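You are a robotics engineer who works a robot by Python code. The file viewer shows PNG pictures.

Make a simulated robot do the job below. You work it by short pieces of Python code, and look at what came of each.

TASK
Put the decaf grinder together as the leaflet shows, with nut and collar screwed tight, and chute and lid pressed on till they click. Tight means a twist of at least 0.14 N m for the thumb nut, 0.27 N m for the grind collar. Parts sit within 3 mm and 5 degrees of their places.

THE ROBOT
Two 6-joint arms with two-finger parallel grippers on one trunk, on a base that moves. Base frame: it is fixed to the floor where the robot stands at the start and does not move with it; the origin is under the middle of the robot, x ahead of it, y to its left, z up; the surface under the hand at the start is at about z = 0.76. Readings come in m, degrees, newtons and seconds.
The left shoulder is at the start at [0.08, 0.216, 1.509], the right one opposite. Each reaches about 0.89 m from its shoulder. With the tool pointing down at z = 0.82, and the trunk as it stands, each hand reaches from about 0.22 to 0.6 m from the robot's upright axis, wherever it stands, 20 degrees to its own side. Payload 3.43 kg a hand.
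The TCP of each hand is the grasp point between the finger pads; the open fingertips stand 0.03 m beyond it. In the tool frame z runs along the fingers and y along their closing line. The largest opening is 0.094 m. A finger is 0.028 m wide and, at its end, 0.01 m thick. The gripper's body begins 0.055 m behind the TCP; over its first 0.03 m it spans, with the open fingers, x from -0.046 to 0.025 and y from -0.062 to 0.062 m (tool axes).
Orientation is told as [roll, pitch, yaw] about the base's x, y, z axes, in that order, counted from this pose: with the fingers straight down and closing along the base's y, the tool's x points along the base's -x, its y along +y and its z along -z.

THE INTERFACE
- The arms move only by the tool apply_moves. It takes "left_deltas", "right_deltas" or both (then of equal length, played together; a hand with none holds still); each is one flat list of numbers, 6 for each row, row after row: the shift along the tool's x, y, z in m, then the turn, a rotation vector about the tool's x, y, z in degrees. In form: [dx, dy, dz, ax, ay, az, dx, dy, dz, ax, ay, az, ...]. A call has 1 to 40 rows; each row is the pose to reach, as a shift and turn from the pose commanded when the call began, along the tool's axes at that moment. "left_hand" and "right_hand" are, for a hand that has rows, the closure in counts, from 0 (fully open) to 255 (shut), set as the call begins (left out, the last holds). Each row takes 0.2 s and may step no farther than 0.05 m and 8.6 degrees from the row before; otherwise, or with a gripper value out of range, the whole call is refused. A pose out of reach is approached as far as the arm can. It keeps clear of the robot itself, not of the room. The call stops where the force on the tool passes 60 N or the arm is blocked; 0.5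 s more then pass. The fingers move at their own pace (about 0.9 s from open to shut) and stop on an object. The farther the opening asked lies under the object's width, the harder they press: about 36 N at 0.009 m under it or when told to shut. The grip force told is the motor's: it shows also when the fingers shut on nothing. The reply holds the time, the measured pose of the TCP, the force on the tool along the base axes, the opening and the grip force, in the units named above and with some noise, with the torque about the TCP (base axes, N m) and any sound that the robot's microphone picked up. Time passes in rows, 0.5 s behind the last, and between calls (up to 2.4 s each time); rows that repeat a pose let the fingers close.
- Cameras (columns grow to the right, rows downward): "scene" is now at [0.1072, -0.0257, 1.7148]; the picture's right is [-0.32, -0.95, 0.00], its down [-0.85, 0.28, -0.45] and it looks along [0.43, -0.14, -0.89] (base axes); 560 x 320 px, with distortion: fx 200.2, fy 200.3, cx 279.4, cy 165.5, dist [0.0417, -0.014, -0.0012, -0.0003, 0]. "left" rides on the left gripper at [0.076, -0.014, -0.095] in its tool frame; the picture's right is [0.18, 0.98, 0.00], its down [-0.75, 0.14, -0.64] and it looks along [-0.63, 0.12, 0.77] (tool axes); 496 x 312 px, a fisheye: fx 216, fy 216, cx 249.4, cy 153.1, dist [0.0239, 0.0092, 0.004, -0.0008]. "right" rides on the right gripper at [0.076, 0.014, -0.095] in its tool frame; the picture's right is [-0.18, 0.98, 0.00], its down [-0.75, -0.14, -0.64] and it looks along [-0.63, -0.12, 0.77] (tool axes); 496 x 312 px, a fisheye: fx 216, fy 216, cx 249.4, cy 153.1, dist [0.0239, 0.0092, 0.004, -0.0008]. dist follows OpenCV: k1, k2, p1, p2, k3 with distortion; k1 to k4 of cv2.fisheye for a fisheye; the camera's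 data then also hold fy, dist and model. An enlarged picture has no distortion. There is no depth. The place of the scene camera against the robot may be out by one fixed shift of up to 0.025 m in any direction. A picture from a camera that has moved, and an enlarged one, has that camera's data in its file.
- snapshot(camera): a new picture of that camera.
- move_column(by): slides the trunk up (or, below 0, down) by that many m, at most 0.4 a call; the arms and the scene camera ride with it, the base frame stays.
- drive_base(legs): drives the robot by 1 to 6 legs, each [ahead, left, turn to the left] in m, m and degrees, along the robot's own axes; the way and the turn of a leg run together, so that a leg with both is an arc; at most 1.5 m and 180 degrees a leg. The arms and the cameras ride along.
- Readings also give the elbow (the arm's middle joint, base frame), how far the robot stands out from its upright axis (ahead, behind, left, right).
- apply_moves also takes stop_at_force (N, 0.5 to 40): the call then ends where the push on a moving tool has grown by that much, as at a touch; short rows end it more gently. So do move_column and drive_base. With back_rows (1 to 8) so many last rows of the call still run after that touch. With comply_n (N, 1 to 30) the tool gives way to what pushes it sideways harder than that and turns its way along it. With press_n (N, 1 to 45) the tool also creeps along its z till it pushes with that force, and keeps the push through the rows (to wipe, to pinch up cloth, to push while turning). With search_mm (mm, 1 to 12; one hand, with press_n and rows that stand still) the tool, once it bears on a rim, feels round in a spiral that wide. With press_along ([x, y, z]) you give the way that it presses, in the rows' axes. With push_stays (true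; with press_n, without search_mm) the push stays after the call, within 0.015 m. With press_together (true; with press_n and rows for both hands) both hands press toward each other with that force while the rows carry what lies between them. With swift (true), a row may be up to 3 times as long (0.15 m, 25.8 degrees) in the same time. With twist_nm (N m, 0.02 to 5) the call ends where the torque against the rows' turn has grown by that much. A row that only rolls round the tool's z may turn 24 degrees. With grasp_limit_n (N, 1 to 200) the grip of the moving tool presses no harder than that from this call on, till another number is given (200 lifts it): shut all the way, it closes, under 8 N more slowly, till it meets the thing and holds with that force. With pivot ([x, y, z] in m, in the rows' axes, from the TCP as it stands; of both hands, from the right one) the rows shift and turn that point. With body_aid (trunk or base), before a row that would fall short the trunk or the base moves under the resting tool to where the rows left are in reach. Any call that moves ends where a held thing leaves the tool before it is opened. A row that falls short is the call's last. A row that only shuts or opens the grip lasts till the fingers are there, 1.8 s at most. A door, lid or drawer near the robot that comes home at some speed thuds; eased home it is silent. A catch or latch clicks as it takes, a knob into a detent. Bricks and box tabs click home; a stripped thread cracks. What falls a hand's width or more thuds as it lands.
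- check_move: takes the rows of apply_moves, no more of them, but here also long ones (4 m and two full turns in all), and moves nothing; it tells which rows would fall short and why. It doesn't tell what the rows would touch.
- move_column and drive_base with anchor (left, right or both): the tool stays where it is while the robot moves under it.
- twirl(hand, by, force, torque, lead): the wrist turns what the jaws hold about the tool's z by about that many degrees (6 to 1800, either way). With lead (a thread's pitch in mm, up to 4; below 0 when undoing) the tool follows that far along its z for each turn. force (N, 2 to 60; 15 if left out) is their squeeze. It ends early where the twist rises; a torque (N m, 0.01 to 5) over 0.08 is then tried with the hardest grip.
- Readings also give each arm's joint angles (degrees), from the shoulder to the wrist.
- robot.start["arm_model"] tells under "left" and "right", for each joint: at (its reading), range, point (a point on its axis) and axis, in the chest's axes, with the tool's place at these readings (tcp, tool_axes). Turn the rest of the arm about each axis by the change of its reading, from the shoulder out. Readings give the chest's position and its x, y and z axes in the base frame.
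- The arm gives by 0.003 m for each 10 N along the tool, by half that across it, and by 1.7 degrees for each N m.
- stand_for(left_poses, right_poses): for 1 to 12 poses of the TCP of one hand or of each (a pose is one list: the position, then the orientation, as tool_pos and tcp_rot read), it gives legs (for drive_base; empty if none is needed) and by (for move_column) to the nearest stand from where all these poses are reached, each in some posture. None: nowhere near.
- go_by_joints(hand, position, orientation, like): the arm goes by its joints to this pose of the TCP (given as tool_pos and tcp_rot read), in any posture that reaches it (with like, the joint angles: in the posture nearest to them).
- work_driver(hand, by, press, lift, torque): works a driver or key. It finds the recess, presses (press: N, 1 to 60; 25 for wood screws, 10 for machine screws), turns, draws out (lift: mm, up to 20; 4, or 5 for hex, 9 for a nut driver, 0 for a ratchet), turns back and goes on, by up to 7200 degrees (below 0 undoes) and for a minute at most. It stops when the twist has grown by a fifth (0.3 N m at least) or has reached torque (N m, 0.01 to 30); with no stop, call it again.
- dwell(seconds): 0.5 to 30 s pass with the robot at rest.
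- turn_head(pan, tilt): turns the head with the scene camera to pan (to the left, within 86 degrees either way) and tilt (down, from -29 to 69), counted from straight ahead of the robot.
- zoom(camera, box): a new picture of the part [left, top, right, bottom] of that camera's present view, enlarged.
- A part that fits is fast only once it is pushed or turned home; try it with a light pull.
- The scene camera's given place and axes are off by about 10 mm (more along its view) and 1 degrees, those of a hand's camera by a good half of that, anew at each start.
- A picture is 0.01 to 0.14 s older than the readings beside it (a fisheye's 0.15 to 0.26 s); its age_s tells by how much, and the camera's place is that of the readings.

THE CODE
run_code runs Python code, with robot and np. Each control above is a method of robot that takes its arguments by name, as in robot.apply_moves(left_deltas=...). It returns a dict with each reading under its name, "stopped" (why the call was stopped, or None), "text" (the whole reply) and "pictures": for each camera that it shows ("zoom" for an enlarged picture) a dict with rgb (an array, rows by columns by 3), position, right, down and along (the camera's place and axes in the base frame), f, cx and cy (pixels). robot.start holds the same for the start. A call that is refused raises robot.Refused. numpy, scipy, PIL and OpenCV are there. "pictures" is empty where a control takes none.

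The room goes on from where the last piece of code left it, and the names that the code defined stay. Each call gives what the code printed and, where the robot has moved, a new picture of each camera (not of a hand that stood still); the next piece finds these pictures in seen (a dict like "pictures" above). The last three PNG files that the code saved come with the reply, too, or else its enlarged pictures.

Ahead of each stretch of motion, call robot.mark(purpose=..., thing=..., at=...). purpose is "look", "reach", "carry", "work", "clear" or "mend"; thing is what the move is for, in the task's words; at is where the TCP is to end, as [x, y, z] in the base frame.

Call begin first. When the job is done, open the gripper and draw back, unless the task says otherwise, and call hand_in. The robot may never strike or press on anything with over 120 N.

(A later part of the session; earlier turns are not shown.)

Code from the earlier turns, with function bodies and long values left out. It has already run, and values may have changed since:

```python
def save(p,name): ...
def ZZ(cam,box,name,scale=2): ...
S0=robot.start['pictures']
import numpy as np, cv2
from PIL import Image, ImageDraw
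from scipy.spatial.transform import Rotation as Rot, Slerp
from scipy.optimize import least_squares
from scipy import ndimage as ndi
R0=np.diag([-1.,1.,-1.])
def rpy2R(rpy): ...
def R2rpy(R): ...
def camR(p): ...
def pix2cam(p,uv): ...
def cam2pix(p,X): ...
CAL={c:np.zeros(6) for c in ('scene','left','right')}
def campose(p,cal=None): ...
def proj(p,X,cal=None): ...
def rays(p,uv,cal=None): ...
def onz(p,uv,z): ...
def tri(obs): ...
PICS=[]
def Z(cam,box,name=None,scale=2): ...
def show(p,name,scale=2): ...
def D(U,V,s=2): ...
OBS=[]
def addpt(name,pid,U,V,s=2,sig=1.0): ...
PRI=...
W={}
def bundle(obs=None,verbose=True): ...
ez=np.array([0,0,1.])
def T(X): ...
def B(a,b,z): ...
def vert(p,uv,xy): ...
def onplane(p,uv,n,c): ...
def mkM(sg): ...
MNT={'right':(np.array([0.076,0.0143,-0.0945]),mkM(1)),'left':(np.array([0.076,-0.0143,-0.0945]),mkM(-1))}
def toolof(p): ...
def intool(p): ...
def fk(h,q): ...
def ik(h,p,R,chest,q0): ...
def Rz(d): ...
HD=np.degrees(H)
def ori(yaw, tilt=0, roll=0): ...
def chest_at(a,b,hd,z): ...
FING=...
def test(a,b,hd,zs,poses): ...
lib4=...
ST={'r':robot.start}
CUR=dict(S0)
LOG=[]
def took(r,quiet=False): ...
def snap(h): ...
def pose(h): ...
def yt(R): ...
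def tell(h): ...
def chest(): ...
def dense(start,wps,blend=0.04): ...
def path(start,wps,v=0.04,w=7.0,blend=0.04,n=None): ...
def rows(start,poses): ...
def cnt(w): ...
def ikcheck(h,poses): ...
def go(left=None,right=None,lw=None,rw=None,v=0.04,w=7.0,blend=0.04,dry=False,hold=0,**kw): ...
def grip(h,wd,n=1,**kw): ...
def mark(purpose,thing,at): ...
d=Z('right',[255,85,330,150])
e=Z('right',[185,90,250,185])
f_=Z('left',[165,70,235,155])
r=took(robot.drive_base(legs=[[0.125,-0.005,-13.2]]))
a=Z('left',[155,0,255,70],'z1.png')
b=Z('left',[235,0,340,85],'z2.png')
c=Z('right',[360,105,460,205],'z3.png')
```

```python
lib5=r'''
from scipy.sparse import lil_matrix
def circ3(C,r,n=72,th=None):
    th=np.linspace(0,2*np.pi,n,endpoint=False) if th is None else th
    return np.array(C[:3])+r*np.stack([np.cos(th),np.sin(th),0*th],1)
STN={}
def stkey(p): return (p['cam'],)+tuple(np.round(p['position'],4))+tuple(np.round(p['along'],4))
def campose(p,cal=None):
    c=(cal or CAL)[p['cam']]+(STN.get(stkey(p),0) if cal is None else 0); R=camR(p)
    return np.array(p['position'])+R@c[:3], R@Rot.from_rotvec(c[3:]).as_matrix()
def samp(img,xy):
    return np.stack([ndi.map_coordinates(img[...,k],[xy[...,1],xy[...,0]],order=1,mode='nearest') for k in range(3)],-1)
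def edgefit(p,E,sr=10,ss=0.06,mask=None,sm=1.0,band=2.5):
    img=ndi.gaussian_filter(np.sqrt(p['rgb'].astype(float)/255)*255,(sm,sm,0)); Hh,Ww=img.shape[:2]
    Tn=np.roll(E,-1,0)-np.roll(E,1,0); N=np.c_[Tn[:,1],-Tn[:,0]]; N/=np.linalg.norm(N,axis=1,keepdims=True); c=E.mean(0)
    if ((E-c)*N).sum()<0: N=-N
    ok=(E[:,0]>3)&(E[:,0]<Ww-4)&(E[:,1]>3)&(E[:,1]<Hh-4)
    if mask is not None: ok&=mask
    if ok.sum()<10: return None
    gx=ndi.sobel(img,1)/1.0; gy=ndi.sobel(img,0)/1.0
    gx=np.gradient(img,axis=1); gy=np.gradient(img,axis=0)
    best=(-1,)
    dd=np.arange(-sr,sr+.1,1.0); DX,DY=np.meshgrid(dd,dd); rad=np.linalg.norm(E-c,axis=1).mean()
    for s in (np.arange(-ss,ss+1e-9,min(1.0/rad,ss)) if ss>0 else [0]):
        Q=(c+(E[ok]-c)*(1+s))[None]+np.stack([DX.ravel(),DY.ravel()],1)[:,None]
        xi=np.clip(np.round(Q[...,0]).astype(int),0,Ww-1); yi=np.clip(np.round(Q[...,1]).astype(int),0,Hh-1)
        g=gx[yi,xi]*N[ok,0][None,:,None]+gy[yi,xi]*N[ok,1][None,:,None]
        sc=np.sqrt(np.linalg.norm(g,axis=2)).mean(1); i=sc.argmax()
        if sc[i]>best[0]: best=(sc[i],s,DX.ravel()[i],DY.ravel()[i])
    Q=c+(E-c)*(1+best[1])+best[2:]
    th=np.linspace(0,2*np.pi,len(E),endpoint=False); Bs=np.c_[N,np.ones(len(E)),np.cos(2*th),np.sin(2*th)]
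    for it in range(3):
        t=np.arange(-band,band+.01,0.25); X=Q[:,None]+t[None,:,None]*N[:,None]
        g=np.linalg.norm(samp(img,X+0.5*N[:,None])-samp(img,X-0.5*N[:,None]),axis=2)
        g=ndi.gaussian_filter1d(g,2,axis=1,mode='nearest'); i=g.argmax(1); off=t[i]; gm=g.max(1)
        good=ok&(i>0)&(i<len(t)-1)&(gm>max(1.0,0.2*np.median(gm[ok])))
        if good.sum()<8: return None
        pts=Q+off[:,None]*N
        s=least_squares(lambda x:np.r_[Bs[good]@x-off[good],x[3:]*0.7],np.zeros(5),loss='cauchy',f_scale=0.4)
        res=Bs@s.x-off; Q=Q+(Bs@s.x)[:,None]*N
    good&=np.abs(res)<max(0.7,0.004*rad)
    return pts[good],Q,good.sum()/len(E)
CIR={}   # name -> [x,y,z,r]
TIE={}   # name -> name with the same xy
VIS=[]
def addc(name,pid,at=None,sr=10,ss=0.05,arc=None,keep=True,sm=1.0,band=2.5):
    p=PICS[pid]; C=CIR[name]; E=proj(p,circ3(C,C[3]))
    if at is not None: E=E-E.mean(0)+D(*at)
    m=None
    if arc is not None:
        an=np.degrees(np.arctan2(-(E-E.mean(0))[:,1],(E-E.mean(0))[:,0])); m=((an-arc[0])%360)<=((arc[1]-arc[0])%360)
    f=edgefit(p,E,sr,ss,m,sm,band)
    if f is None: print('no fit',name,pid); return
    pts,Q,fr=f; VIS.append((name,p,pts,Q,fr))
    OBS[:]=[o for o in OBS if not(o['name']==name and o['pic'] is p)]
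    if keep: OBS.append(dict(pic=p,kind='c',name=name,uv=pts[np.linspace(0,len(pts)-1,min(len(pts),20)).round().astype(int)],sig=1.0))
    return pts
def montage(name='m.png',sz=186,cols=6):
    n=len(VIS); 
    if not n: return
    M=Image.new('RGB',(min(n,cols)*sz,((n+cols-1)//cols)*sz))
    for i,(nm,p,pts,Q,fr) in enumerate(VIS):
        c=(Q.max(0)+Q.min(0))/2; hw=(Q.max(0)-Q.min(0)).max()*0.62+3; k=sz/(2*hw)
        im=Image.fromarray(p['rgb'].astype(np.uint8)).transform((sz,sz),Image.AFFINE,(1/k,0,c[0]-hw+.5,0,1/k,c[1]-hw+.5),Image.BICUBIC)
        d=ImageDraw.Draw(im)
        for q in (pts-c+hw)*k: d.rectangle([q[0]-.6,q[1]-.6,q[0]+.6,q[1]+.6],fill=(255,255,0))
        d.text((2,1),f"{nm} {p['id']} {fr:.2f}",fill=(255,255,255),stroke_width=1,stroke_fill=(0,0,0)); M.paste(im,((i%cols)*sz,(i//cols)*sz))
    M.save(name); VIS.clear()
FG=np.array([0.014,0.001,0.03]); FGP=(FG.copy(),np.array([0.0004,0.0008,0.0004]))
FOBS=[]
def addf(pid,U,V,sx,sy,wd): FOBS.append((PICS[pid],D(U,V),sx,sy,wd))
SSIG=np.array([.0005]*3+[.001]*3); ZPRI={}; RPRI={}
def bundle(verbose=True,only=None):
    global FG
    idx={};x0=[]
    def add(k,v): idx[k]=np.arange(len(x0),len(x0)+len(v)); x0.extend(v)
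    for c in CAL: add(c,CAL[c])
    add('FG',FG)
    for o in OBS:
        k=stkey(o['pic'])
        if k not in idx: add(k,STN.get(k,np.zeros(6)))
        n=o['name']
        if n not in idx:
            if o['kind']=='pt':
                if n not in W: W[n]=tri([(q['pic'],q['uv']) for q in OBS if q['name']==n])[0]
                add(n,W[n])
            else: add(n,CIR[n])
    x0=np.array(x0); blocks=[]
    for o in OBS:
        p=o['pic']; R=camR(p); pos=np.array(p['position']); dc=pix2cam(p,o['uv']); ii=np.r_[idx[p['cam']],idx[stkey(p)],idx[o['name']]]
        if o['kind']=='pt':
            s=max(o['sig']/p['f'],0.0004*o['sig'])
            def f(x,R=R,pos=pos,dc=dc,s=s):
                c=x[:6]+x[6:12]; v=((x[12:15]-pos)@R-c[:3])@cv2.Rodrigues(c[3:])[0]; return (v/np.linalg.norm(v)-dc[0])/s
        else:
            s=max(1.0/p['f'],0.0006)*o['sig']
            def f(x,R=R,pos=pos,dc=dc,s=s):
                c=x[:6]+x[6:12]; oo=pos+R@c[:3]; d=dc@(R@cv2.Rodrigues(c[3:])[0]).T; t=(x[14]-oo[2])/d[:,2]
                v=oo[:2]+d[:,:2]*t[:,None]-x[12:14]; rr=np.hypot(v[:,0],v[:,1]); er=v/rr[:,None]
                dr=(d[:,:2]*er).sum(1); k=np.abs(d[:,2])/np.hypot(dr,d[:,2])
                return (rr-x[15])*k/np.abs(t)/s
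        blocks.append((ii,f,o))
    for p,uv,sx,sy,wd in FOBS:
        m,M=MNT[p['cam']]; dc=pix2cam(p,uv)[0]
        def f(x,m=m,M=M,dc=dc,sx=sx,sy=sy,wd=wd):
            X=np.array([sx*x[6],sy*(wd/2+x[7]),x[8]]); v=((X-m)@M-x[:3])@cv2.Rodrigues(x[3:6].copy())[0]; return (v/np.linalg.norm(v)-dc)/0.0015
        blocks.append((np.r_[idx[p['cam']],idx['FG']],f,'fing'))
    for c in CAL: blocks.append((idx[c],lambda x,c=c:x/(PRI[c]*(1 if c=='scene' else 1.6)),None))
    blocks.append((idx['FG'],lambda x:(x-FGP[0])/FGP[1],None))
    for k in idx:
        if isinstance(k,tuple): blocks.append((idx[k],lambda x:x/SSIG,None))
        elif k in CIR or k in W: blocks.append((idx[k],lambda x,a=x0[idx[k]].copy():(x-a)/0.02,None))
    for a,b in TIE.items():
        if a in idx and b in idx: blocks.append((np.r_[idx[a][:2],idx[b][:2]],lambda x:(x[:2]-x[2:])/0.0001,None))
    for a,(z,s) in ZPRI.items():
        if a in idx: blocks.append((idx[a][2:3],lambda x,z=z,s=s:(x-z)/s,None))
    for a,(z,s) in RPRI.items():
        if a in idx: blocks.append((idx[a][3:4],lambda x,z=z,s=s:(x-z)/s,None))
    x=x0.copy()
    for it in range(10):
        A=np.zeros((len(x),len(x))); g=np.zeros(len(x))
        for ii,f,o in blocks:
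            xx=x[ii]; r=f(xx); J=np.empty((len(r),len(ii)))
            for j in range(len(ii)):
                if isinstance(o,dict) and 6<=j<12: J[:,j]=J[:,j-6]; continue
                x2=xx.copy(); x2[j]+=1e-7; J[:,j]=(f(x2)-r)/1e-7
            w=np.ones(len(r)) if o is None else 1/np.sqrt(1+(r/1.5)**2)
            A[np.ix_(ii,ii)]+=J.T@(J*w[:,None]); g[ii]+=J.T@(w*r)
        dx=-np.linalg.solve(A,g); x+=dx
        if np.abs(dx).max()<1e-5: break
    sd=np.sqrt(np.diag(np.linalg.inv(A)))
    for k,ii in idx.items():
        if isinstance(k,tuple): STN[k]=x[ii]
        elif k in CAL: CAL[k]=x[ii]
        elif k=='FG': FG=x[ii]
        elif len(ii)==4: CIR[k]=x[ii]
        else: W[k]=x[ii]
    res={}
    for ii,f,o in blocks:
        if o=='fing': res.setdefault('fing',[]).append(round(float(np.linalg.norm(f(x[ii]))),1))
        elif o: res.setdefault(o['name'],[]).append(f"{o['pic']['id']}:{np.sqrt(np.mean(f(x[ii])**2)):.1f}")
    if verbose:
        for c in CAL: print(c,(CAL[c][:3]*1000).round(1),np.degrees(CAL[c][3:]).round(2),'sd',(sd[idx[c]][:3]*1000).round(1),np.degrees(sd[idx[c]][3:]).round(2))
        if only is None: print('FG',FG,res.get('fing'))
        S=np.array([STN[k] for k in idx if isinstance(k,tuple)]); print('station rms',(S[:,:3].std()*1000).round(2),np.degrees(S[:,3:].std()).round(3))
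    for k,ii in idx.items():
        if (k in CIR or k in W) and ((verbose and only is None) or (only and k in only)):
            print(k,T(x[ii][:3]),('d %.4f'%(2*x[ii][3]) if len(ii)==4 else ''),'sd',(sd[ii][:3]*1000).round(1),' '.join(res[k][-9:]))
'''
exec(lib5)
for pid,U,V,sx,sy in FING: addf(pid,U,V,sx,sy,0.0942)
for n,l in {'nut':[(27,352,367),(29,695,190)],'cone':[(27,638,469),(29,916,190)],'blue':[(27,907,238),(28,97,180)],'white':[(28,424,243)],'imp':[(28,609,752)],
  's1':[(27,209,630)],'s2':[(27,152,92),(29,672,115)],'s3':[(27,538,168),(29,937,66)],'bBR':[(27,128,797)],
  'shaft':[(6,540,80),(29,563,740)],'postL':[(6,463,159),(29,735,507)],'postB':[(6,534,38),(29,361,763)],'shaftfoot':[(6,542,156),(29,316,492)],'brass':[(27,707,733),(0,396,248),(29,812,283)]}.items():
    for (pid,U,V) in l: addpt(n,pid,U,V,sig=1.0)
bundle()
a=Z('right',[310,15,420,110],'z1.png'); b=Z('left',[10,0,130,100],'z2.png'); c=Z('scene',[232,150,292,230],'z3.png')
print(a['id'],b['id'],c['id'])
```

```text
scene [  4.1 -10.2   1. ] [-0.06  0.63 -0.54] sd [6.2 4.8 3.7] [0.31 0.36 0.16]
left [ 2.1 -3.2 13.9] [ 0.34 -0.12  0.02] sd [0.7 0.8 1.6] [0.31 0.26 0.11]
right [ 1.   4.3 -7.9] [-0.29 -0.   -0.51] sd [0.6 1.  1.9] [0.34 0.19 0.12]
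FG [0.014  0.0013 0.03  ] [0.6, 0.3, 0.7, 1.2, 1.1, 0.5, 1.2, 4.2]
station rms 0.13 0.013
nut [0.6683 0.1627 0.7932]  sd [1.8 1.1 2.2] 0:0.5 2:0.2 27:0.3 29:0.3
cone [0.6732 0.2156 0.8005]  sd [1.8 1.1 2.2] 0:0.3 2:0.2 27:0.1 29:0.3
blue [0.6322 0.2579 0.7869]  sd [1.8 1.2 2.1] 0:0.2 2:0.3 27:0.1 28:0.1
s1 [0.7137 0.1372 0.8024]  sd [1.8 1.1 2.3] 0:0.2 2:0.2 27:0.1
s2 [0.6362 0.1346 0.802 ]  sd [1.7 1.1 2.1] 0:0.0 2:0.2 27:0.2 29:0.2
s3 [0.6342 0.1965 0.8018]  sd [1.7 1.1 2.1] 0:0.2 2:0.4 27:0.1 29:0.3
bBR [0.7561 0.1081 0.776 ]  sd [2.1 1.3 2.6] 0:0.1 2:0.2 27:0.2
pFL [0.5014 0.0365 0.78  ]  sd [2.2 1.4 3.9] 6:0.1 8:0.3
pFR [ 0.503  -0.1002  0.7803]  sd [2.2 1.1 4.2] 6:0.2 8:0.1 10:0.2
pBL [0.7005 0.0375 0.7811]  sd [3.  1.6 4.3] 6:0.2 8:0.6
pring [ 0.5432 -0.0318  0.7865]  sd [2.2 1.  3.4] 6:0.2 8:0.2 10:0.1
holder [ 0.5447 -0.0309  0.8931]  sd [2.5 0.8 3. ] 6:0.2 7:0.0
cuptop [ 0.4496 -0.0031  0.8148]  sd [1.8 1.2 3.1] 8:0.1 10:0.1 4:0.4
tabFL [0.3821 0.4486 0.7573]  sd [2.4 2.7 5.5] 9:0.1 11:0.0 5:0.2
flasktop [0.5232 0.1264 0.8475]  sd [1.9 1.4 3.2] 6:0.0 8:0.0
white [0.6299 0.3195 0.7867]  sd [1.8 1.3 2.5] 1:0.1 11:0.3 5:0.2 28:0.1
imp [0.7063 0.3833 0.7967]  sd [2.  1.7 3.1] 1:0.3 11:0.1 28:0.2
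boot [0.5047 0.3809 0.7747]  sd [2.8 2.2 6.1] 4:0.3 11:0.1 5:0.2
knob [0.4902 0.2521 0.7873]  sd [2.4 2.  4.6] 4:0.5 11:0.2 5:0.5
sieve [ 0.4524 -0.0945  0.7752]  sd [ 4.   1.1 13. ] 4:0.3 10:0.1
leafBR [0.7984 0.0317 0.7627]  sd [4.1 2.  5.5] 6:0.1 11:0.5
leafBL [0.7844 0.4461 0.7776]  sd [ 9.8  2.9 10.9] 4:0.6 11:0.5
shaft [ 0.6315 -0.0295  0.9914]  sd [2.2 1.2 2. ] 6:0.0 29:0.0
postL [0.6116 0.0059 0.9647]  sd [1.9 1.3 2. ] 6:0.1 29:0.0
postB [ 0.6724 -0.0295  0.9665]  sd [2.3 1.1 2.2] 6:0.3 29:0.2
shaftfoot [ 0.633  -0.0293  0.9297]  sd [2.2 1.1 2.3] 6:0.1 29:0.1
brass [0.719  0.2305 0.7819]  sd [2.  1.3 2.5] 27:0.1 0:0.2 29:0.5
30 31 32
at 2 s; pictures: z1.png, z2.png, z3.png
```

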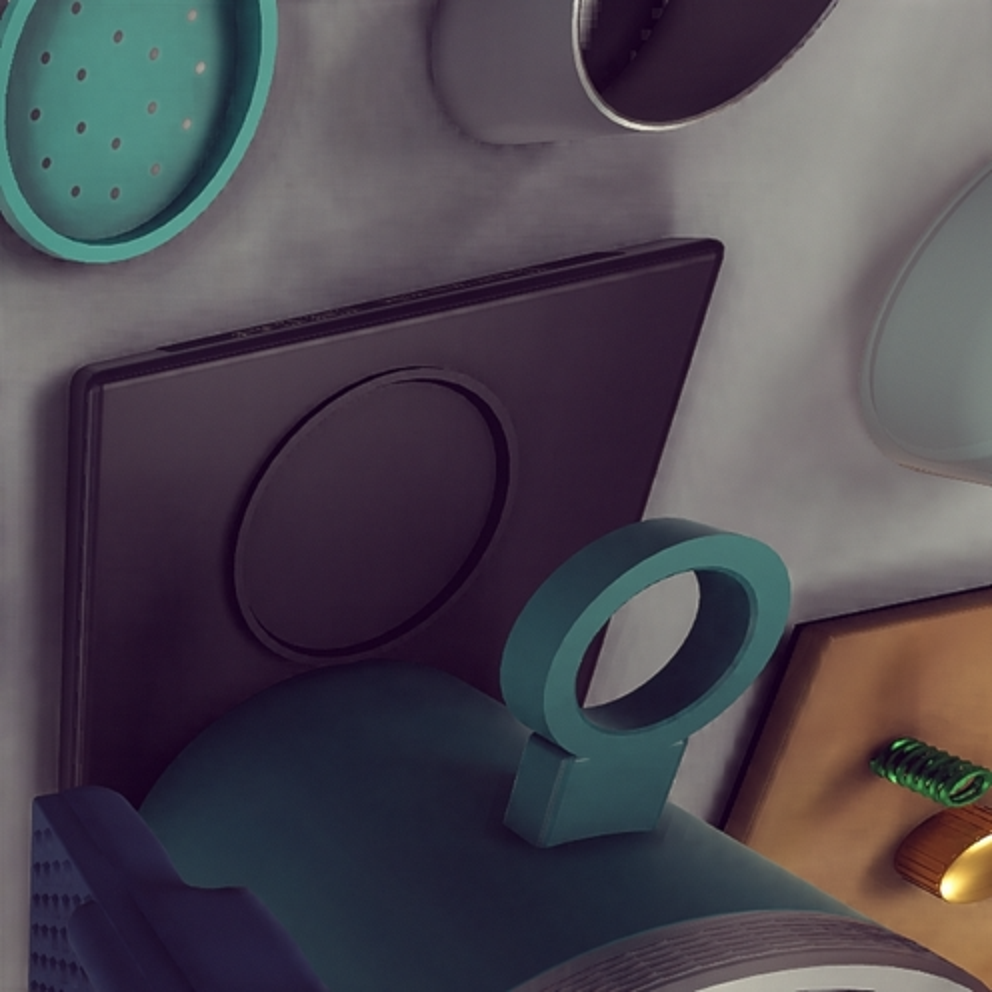

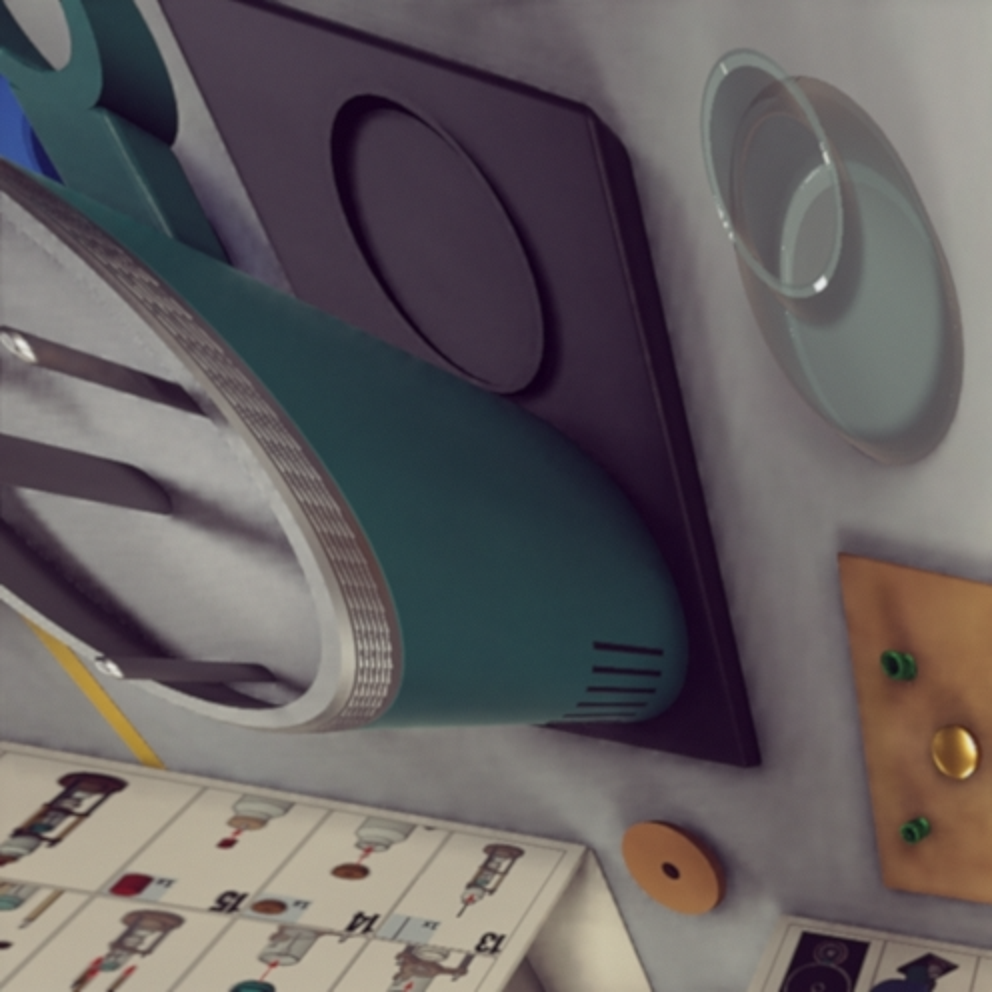

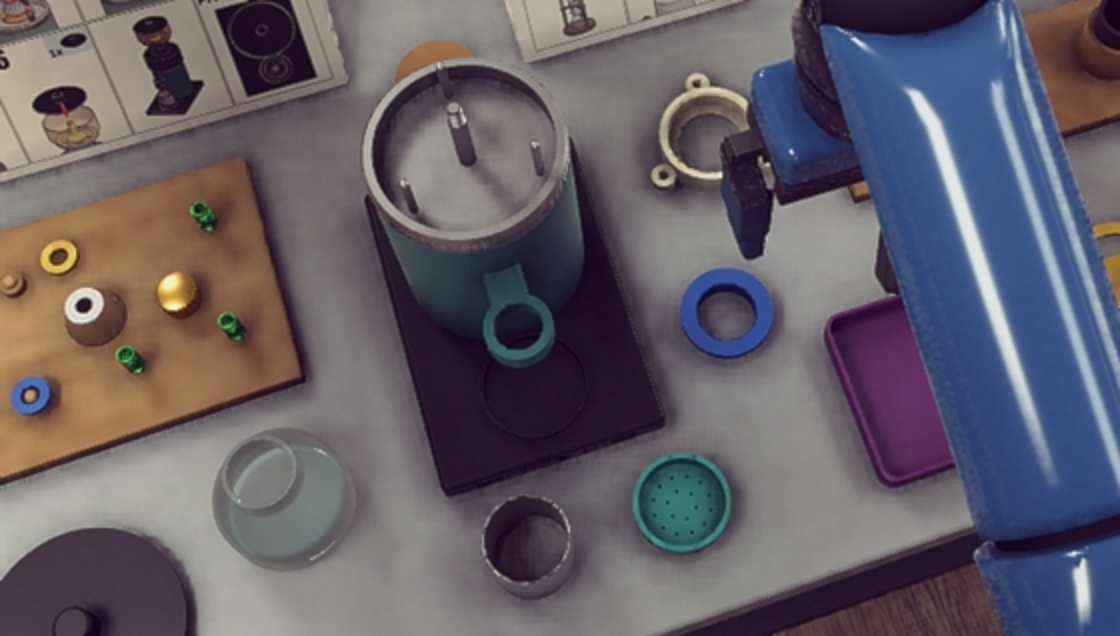

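```python
a=Z('right',[240,35,320,160]); b=Z('right',[20,30,170,180],'z1.png'); c=Z('scene',[315,130,385,200],'z2.png'); d=Z('scene',[160,170,235,250])
print(a['id'],b['id'],c['id'],d['id'])
def C4(n,dia,dz=0): return np.r_[W[n]+[0,0,dz],dia/2]
CIR.update(hold_o=C4('holder',0.040),hold_i=C4('holder',0.028),pring_i=C4('pring',0.060),cup_t=C4('cuptop',0.051),boot_t=C4('boot',0.057),
  rim_o=np.r_[B(0.632,-0.0295,0.946),0.055],rim_i=np.r_[B(0.632,-0.0295,0.946),0.049],gask_t=np.r_[B(0.558,-0.157,0.774),0.0275],sieve_t=C4('sieve',0.058),
  white_t=C4('white',0.030,0.002),blue_t=C4('blue',0.022,0.001),brass_t=C4('brass',0.020),cone_t=C4('cone',0.020),lid_t=np.r_[W['knob'][:2],0.768,0.057])
for n,ids in dict(hold_o=[6,7,19,30,32],cup_t=[8,10,22,32],boot_t=[21,23,5],rim_o=[6,29,31,32],gask_t=[10,25,32,33],sieve_t=[10,30,32],white_t=[1,26,28],blue_t=[1,2,27,28],brass_t=[0,27,29],cone_t=[0,2,27,29],pring_i=[24,30,8,31],lid_t=[21,8,36]).items():
    for i in ids: addc(n,i,sr=8,ss=0.1)
montage('m.png',sz=160,cols=8)
```

```text
33 34 35 36
at 2 s; pictures: z1.png, z2.png, m.png
```

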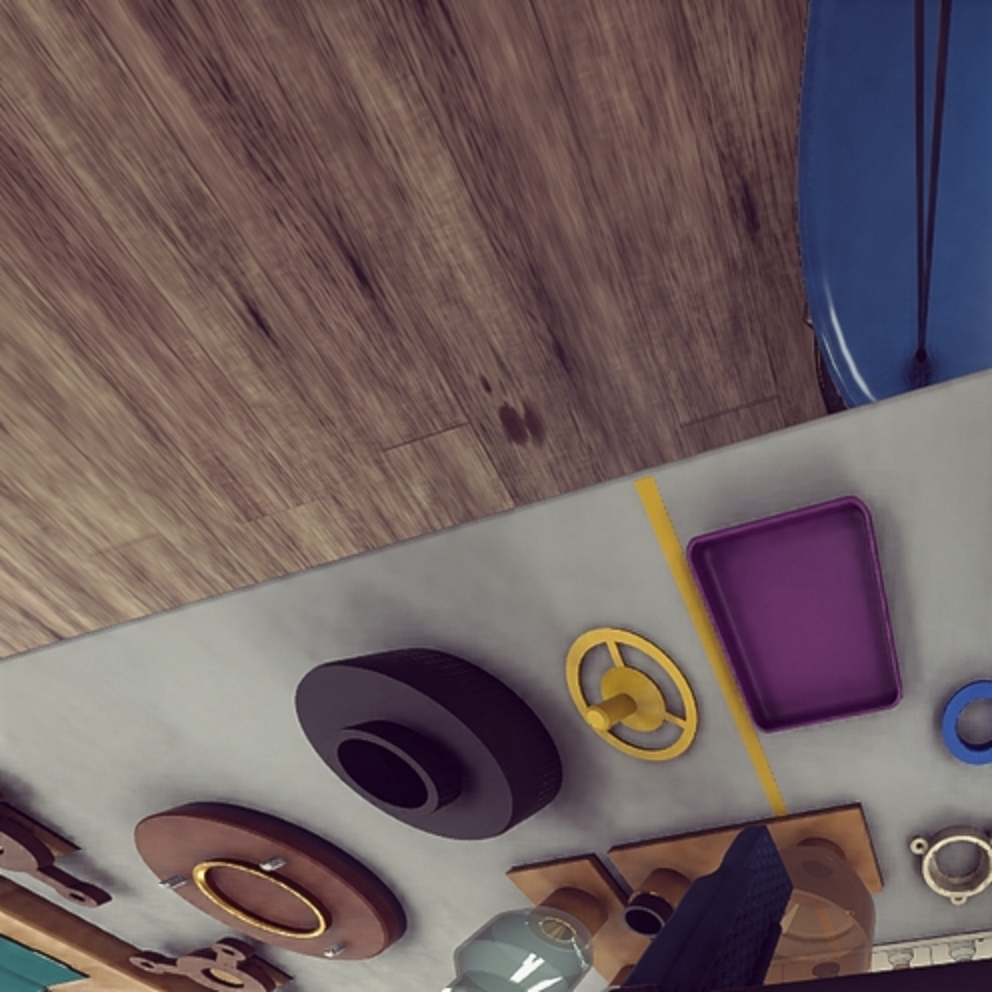

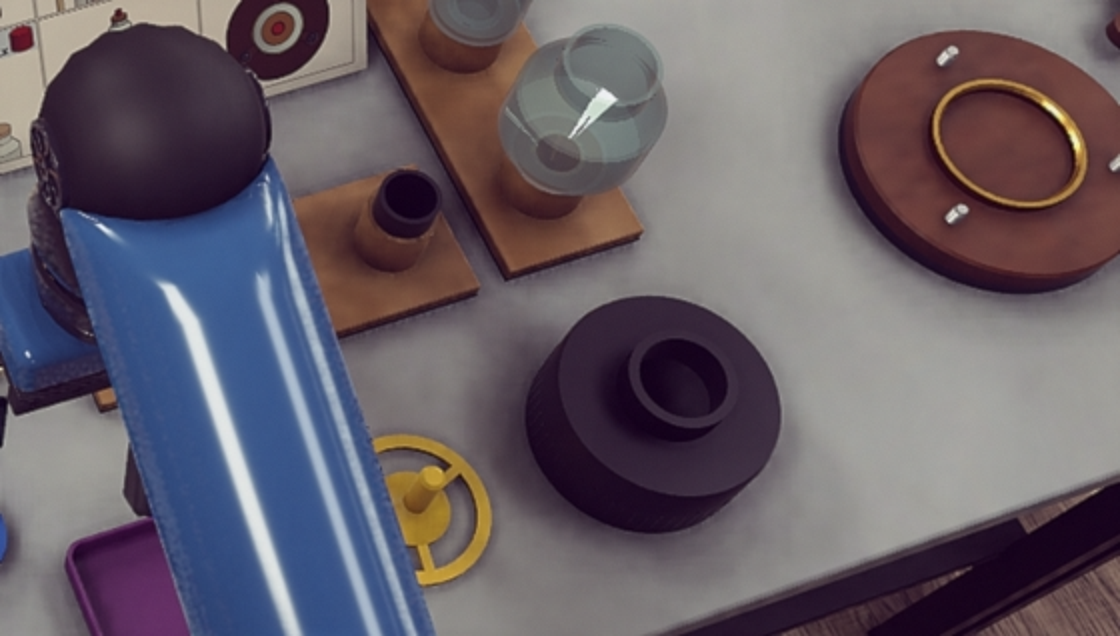

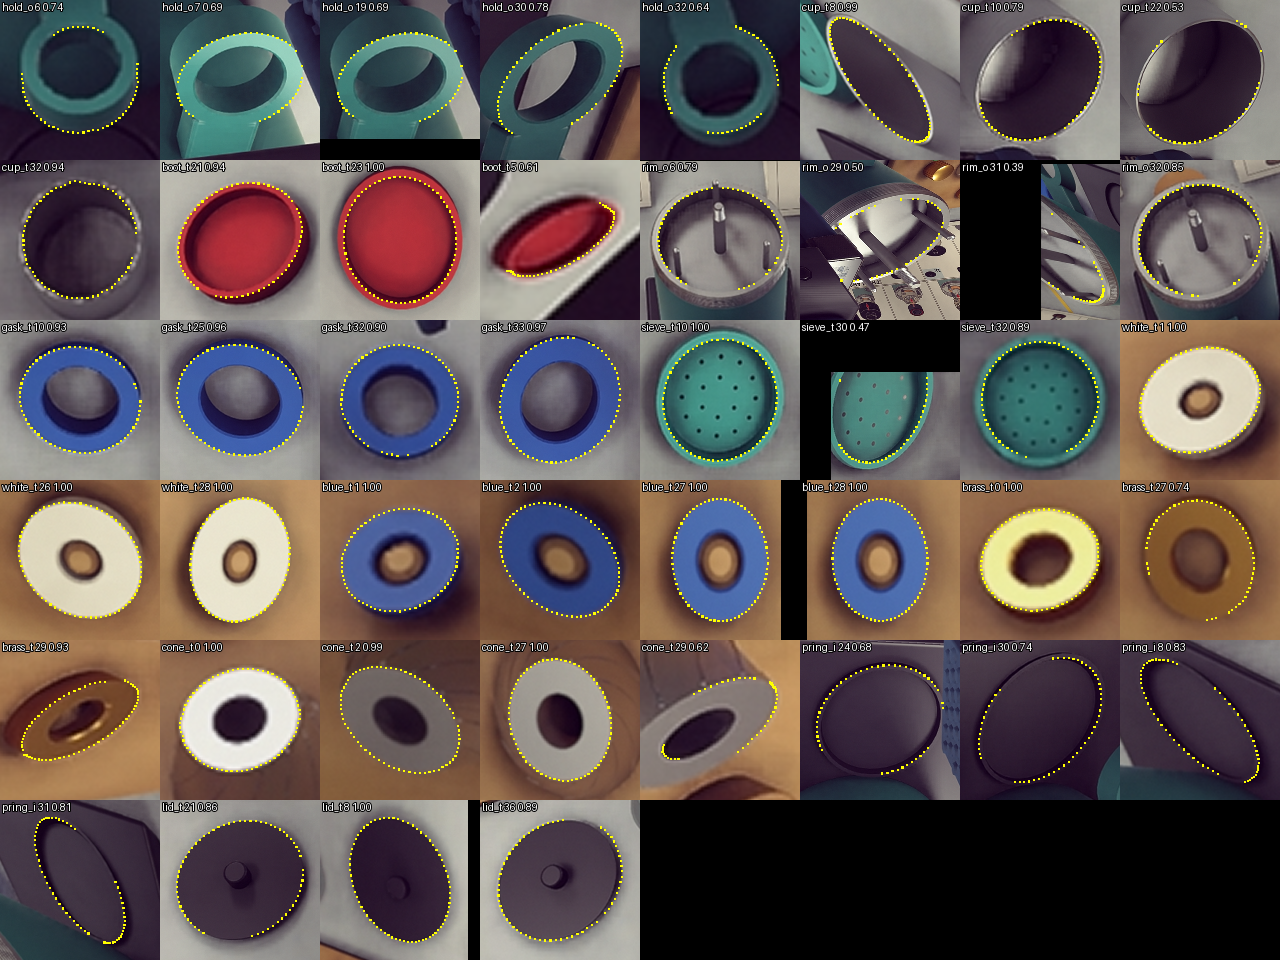

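```python
def drop(name,*ids): OBS[:]=[o for o in OBS if not(o['name']==name and (not ids or o['pic']['id'] in ids))]
drop('hold_o',6,32); drop('boot_t',5,23); drop('rim_o'); drop('cone_t',29); drop('cup_t',22); drop('pring_i'); drop('lid_t')
for n in ('holder','cuptop','sieve','boot','white','blue','brass','cone','leafBL'): drop(n)
CIR['boot_i']=CIR['boot_t']-[0,0,0,0.003]; TIE['boot_i']='boot_t'; addc('boot_i',23,sr=6,ss=0.05); addc('boot_i',21,sr=4,ss=0.05)
addc('rim_i',6,sr=5,ss=0.03); addc('rim_i',32,sr=5,ss=0.03)
addpt('postL',31,16,343); addpt('postB',31,107,666); addpt('shaft',32,453,110); addpt('postR',6,626,147); addpt('postR',32,534,144)
addpt('pFL',31,589,107); addpt('pBL',31,748,763); addpt('pFL',30,716,250); addpt('pFR',30,88,385)
bundle(only=list(CIR))
for n,ids in dict(hold_i=[7,19,30,6,32],rim_i=[29,31],cone_t=[29],boot_t=[23]).items():
    if n=='hold_i': CIR[n][:3]=CIR['hold_o'][:3]
    if n=='boot_t': CIR[n][:3]=CIR['boot_i'][:3]
    for i in ids: addc(n,i,sr=3,ss=0.04)
montage('m.png',sz=200,cols=6)
```

```text
scene [  6.7 -14.7   1.9] [-0.33  0.46 -0.41] sd [3.2 3.2 2.3] [0.2  0.19 0.11]
left [ 1.9 -2.8 14.1] [ 0.54 -0.05  0.04] sd [0.4 0.6 1.5] [0.2  0.16 0.08]
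right [ 1.3  5.6 -7.6] [ 0.18 -0.1  -0.5 ] sd [0.4 0.6 1.7] [0.19 0.13 0.1 ]
station rms 0.26 0.024
hold_o [ 0.5423 -0.0322  0.8963] d 0.0376 sd [1.2 0.5 1.9] 7:0.2 19:0.2 30:0.2
cup_t [ 0.4507 -0.003   0.8147] d 0.0467 sd [1.1 0.6 2. ] 8:0.1 10:0.2 32:0.3
boot_t [0.5047 0.3816 0.7747] d 0.0581 sd [1.3 0.8 2. ] 21:0.1
gask_t [ 0.5553 -0.1581  0.779 ] d 0.0578 sd [1.3 0.6 2.3] 10:0.2 25:0.1 32:0.2 33:0.2
sieve_t [ 0.4509 -0.0949  0.7806] d 0.0514 sd [1.1 0.6 2.2] 10:0.1 30:0.1 32:0.1
white_t [0.6297 0.3197 0.7865] d 0.0301 sd [1.4 0.7 1.8] 1:0.1 26:0.1 28:0.2
blue_t [0.6317 0.2579 0.7867] d 0.0231 sd [1.3 0.7 1.8] 1:0.1 2:0.1 27:0.1 28:0.0
brass_t [0.719  0.2305 0.7806] d 0.0219 sd [1.5 0.7 2. ] 0:0.2 27:0.2 29:0.1
cone_t [0.6728 0.2154 0.7991] d 0.0230 sd [1.4 0.6 1.8] 0:0.1 2:0.2 27:0.1
boot_i [0.5047 0.3816 0.7749] d 0.0525 sd [1.3 0.8 2. ] 23:0.1 21:0.2
rim_i [ 0.6334 -0.0305  0.9423] d 0.0996 sd [3.  1.1 5.2] 6:0.2 32:0.2
at 2 s; pictures: m.png
```

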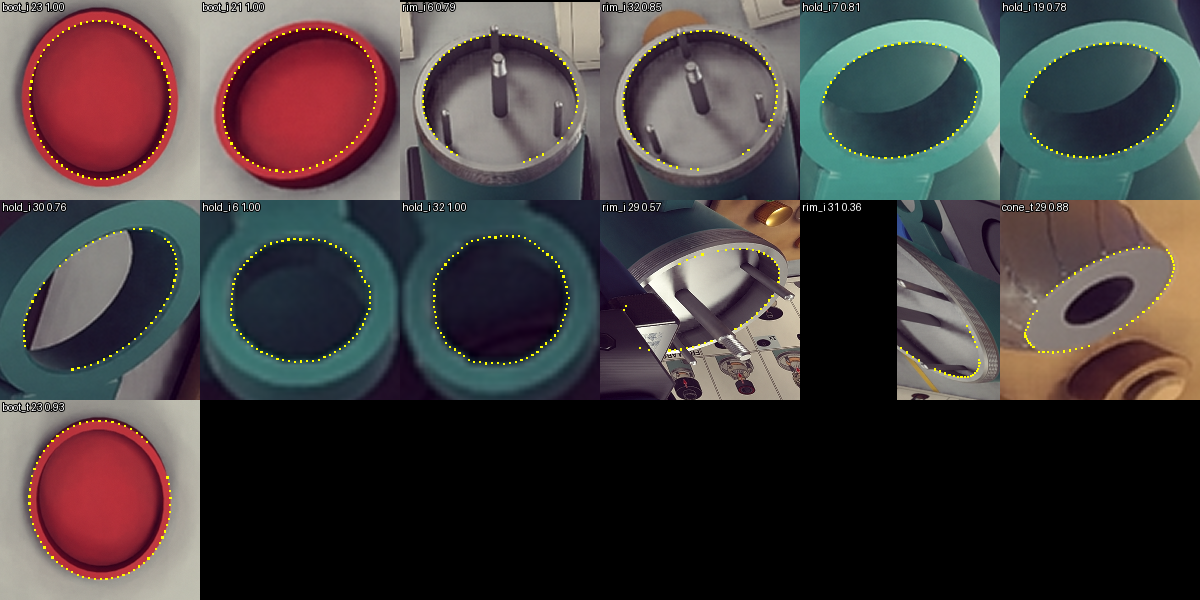

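```python
drop('rim_i',29,31); drop('boot_t',23); TIE['hold_i']='hold_o'; drop('pring')
bundle(only=['hold_i','hold_o','pFL','pFR','pBL'])
def over(pid,items,name,scale=2,crop=None,gain=False):
    p=PICS[pid] if isinstance(pid,int) else pid; rgb=p['rgb'].astype(float)
    if gain: rgb=np.clip((rgb/255)**0.5*330-40,0,255)
    im=Image.fromarray(rgb.astype(np.uint8)); im=im.resize((im.width*scale,im.height*scale),Image.BICUBIC); d=ImageDraw.Draw(im)
    cols=[(255,255,0),(0,255,255),(255,0,0),(0,255,0),(255,0,255),(255,255,255)]
    for i,X in enumerate(items):
        for q in (proj(p,X)+.5)*scale-.5: d.ellipse([q[0]-1,q[1]-1,q[0]+1,q[1]+1],fill=cols[i%6])
    if crop: im=im.crop(crop)
    im.save(name); return im
c=CIR['hold_o'].copy(); c[2]=0.785
over(24,[circ3(c,0.030,36),circ3(c,0.033,36)],'z1.png',scale=3,crop=(380,380,1200,1100),gain=True)
over(30,[circ3(c,0.030,36),circ3(c,0.033,36)],'z2.png',scale=4,crop=(400,680,1100,1380),gain=True);
```

```text
scene [  9.5 -16.3   2.7] [-0.44  0.31 -0.43] sd [2.8 2.7 2.2] [0.18 0.17 0.1 ]
left [ 1.9 -2.6 14.4] [ 0.62 -0.06  0.03] sd [0.4 0.6 1.5] [0.19 0.16 0.08]
right [ 1.3  5.8 -7.3] [ 0.3  -0.1  -0.51] sd [0.4 0.6 1.7] [0.17 0.12 0.09]
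station rms 0.31 0.026
pFL [0.5008 0.0357 0.7797]  sd [1.3 0.9 2.2] 6:0.2 8:0.4 31:0.6 30:0.4
pFR [ 0.5023 -0.1004  0.7787]  sd [1.3 0.7 2.7] 6:0.1 8:0.4 10:0.4 30:0.2
pBL [0.6984 0.0373 0.7803]  sd [2.  1.3 3.1] 6:0.5 8:0.4 31:0.5
hold_o [ 0.5429 -0.0317  0.8951] d 0.0377 sd [1.1 0.5 1.7] 7:0.2 19:0.2 30:0.2
hold_i [ 0.5429 -0.0317  0.8944] d 0.0268 sd [1.1 0.5 1.7] 7:0.3 19:0.3 30:0.2 6:0.3 32:0.3
at 2 s; pictures: z1.png, z2.png
```

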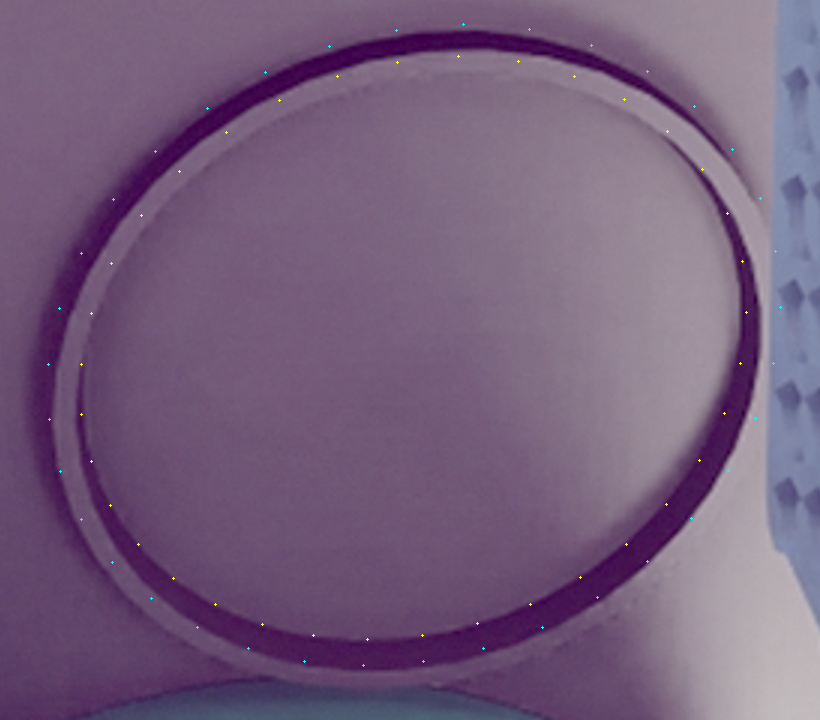

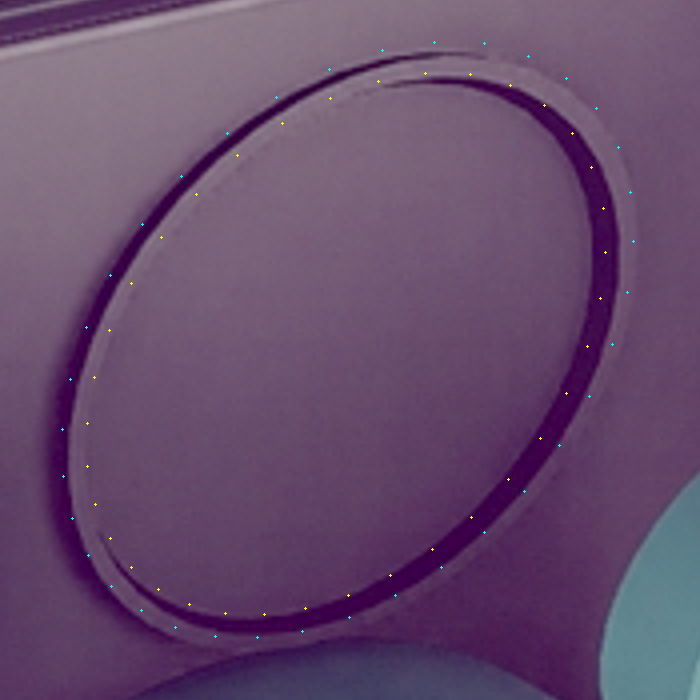

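```python
def addp(name,pid,pol,arc=None,rng=6,thr=0.3,keep=True,n=90,sm=0.8):
    # edge points by polarity (+1: brighter outward) near the predicted circle
    p=PICS[pid]; C=CIR[name]; E=proj(p,circ3(C,C[3],n)); c=E.mean(0)
    img=ndi.gaussian_filter(np.sqrt(p['rgb'].astype(float)/255).mean(2)*255,sm)
    Tn=np.roll(E,-1,0)-np.roll(E,1,0); N=np.c_[Tn[:,1],-Tn[:,0]]; N/=np.linalg.norm(N,axis=1,keepdims=True)
    if ((E-c)*N).sum()<0: N=-N
    ok=(E.min(1)>3)&(E[:,0]<img.shape[1]-4)&(E[:,1]<img.shape[0]-4)
    if arc is not None:
        an=np.degrees(np.arctan2(-(E-c)[:,1],(E-c)[:,0])); arcs=arc if isinstance(arc[0],(list,tuple)) else [arc]
        ok&=np.any([((an-a[0])%360)<=((a[1]-a[0])%360) for a in arcs],0)
    t=np.arange(-rng,rng+.01,0.2); X=E[:,None]+t[None,:,None]*N[:,None]
    v=ndi.map_coordinates(img,[X[...,1],X[...,0]],order=3,mode='nearest'); g=np.gradient(v,axis=1); g=g*pol if pol else np.abs(g)
    i=g.argmax(1); gm=g.max(1); ok&=(i>0)&(i<len(t)-1); ok&=gm>thr*np.percentile(gm[ok],80)
    off=t[i]; Bs=np.c_[N,np.ones(n)]
    s=least_squares(lambda x:np.r_[Bs[ok]@x-off[ok],x*0.05],np.zeros(3),loss='cauchy',f_scale=0.4); ok&=np.abs(Bs@s.x-off)<1.0
    pts=(E+off[:,None]*N)[ok]; VIS.append((name,p,pts,E,ok.mean()))
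    OBS[:]=[o for o in OBS if not(o['name']==name and o['pic'] is p)]
    if keep: OBS.append(dict(pic=p,kind='c',name=name,uv=pts[np.linspace(0,len(pts)-1,min(len(pts),20)).round().astype(int)],sig=1.0))
    return pts
c=np.r_[B(0.5445,-0.0317,0.785)]
CIR['pr_i']=np.r_[c,0.0305]; CIR['pr_o']=np.r_[c,0.0325]; CIR['pr_f']=np.r_[c-[0,0,0.004],0.0305]; TIE['pr_o']='pr_i'; TIE['pr_f']='pr_i'
addp('pr_i',24,1,(185,40),rng=8); addp('pr_o',24,-1,(45,185),rng=6); addp('pr_f',24,-1,(200,30),rng=8)
addp('pr_i',30,1,(240,80),rng=5); addp('pr_o',30,-1,(85,225),rng=4); addp('pr_f',30,-1,(250,70),rng=5)
addp('pr_i',31,1,(100,280),rng=4); addp('pr_i',8,1,(120,280),rng=4)
montage(sz=250,cols=4)
bundle(only=['pr_i','pr_o','pr_f','hold_o','cup_t','boot_t'])
```

```text
scene [  9.6 -16.8   2.5] [-0.48  0.31 -0.41] sd [2.7 2.6 2.1] [0.17 0.16 0.1 ]
left [ 1.8 -2.6 14.6] [ 0.63 -0.02  0.04] sd [0.4 0.5 1.5] [0.18 0.15 0.08]
right [ 1.3  6.2 -6.9] [ 0.43 -0.11 -0.5 ] sd [0.3 0.6 1.7] [0.16 0.11 0.09]
station rms 0.35 0.029
hold_o [ 0.5429 -0.0317  0.8947] d 0.0377 sd [1.  0.5 1.7] 7:0.1 19:0.2 30:0.2
cup_t [ 0.4501 -0.003   0.8145] d 0.0467 sd [1.  0.6 1.9] 8:0.2 10:0.2 32:0.3
boot_t [0.5044 0.3816 0.7744] d 0.0582 sd [1.2 0.7 1.9] 21:0.1
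pr_i [ 0.5439 -0.0315  0.7866] d 0.0616 sd [1.2 0.5 2. ] 24:0.2 30:0.2 31:0.1 8:0.1
pr_o [ 0.5439 -0.0314  0.7866] d 0.0657 sd [1.2 0.5 2. ] 24:0.2 30:0.3
pr_f [ 0.5439 -0.0315  0.7827] d 0.0597 sd [1.2 0.5 2. ] 24:0.2 30:0.2
at 2 s; pictures: m.png
```

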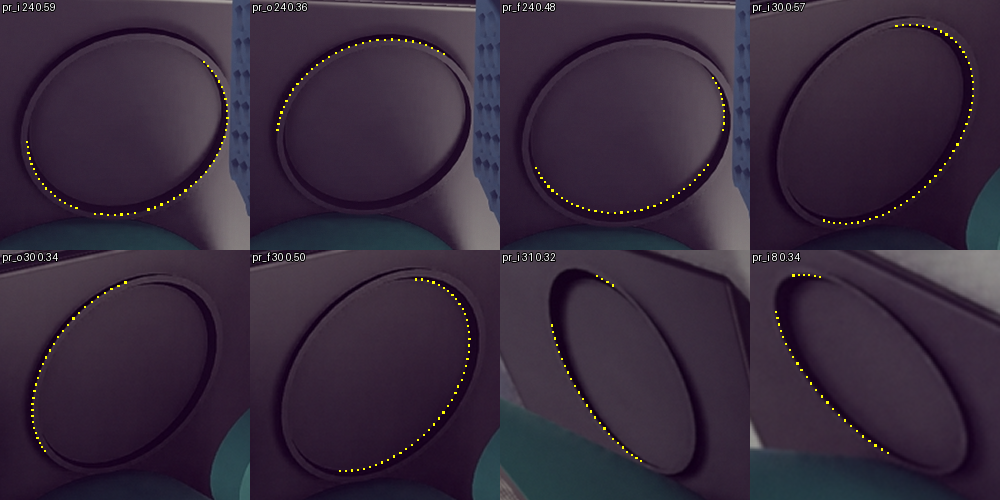

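```python
def hv(yaw): return Rz(HD+yaw)@np.array([1.,0,0])
def tcp_apex(C,z,yaw,tilt,ahead=0.002):
    R=ori(yaw,tilt); ap=np.r_[C[:2],z]+ahead*hv(yaw); return ap-R@np.array([0.014,0,0.03]),R
mark('reach','cup boot and cup',B(0.696,0.2745,1.026))
took(robot.move_column(by=-0.06)); tell('left'); tell('right')
a=Z('left',[140,0,340,100]); b=Z('right',[340,10,480,190]); print(a['id'],b['id'])
pb,Rb=tcp_apex(CIR['boot_t'],0.7665,-8,55); pc,Rc=tcp_apex(CIR['cup_t'],0.790,20,45)
print(T(pb),T(pc))
preb=pb-0.025*hv(-8)+0.055*ez; prec=pc-0.03*hv(20)+0.05*ez
go(left=[(preb,Rb)],right=[(prec,Rc)],dry=True);
```

```text
t 3.3 stopped None | 
left T [0.6974 0.2746 1.0262] ytr [0.05 0.1  0.05] F [0.  0.4 0.1] M [0.0, 0.0, 0.01] w 0.0941 g 0.0 q [5.5, 25.8, 0.0, 87.6, 0.0, -113.4, -5.5]
right T [ 0.5287 -0.2077  0.9409] ytr [ 0.14  0.07 -0.07] F [-0.2  0.6  0.9] M [0.01, 0.01, -0.02] w 0.0942 g 0.1 q [0.3, -4.0, 0.0, 111.6, 0.0, -107.6, -0.3]
37 38
[0.49   0.3836 0.7952] [ 0.4414 -0.0062  0.8211]
left rows 10 ik worst 0.0 qmin [   7.  -20.    0.   91.    0. -111.  -93.] qmax [ 63.  22.   0. 110.  59. -60.  -7.]
right rows 10 ik worst 0.0 qmin [ -62.  -30.    0.  108.  -39. -105.    0.] qmax [ -1.  -6.   0. 119.   1. -49.  60.]
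left hand would fall short: row 7, 8, 9, 10 (row 7: the arm would meet the robot's body; short by 0.02 m and 4.0 degrees; no clear posture reaches the last pose from here; it does with the base -0.1 m ahead and 0.0 to the left; it does with the tool turned by [-8.0, 3.0, -12.0] degrees about the base axes; with body_aid the robot looks for a place from which the rows are in reach)
at 3 s; pictures: scene, right, left, 071_zoom.png, 072_zoom.png
```

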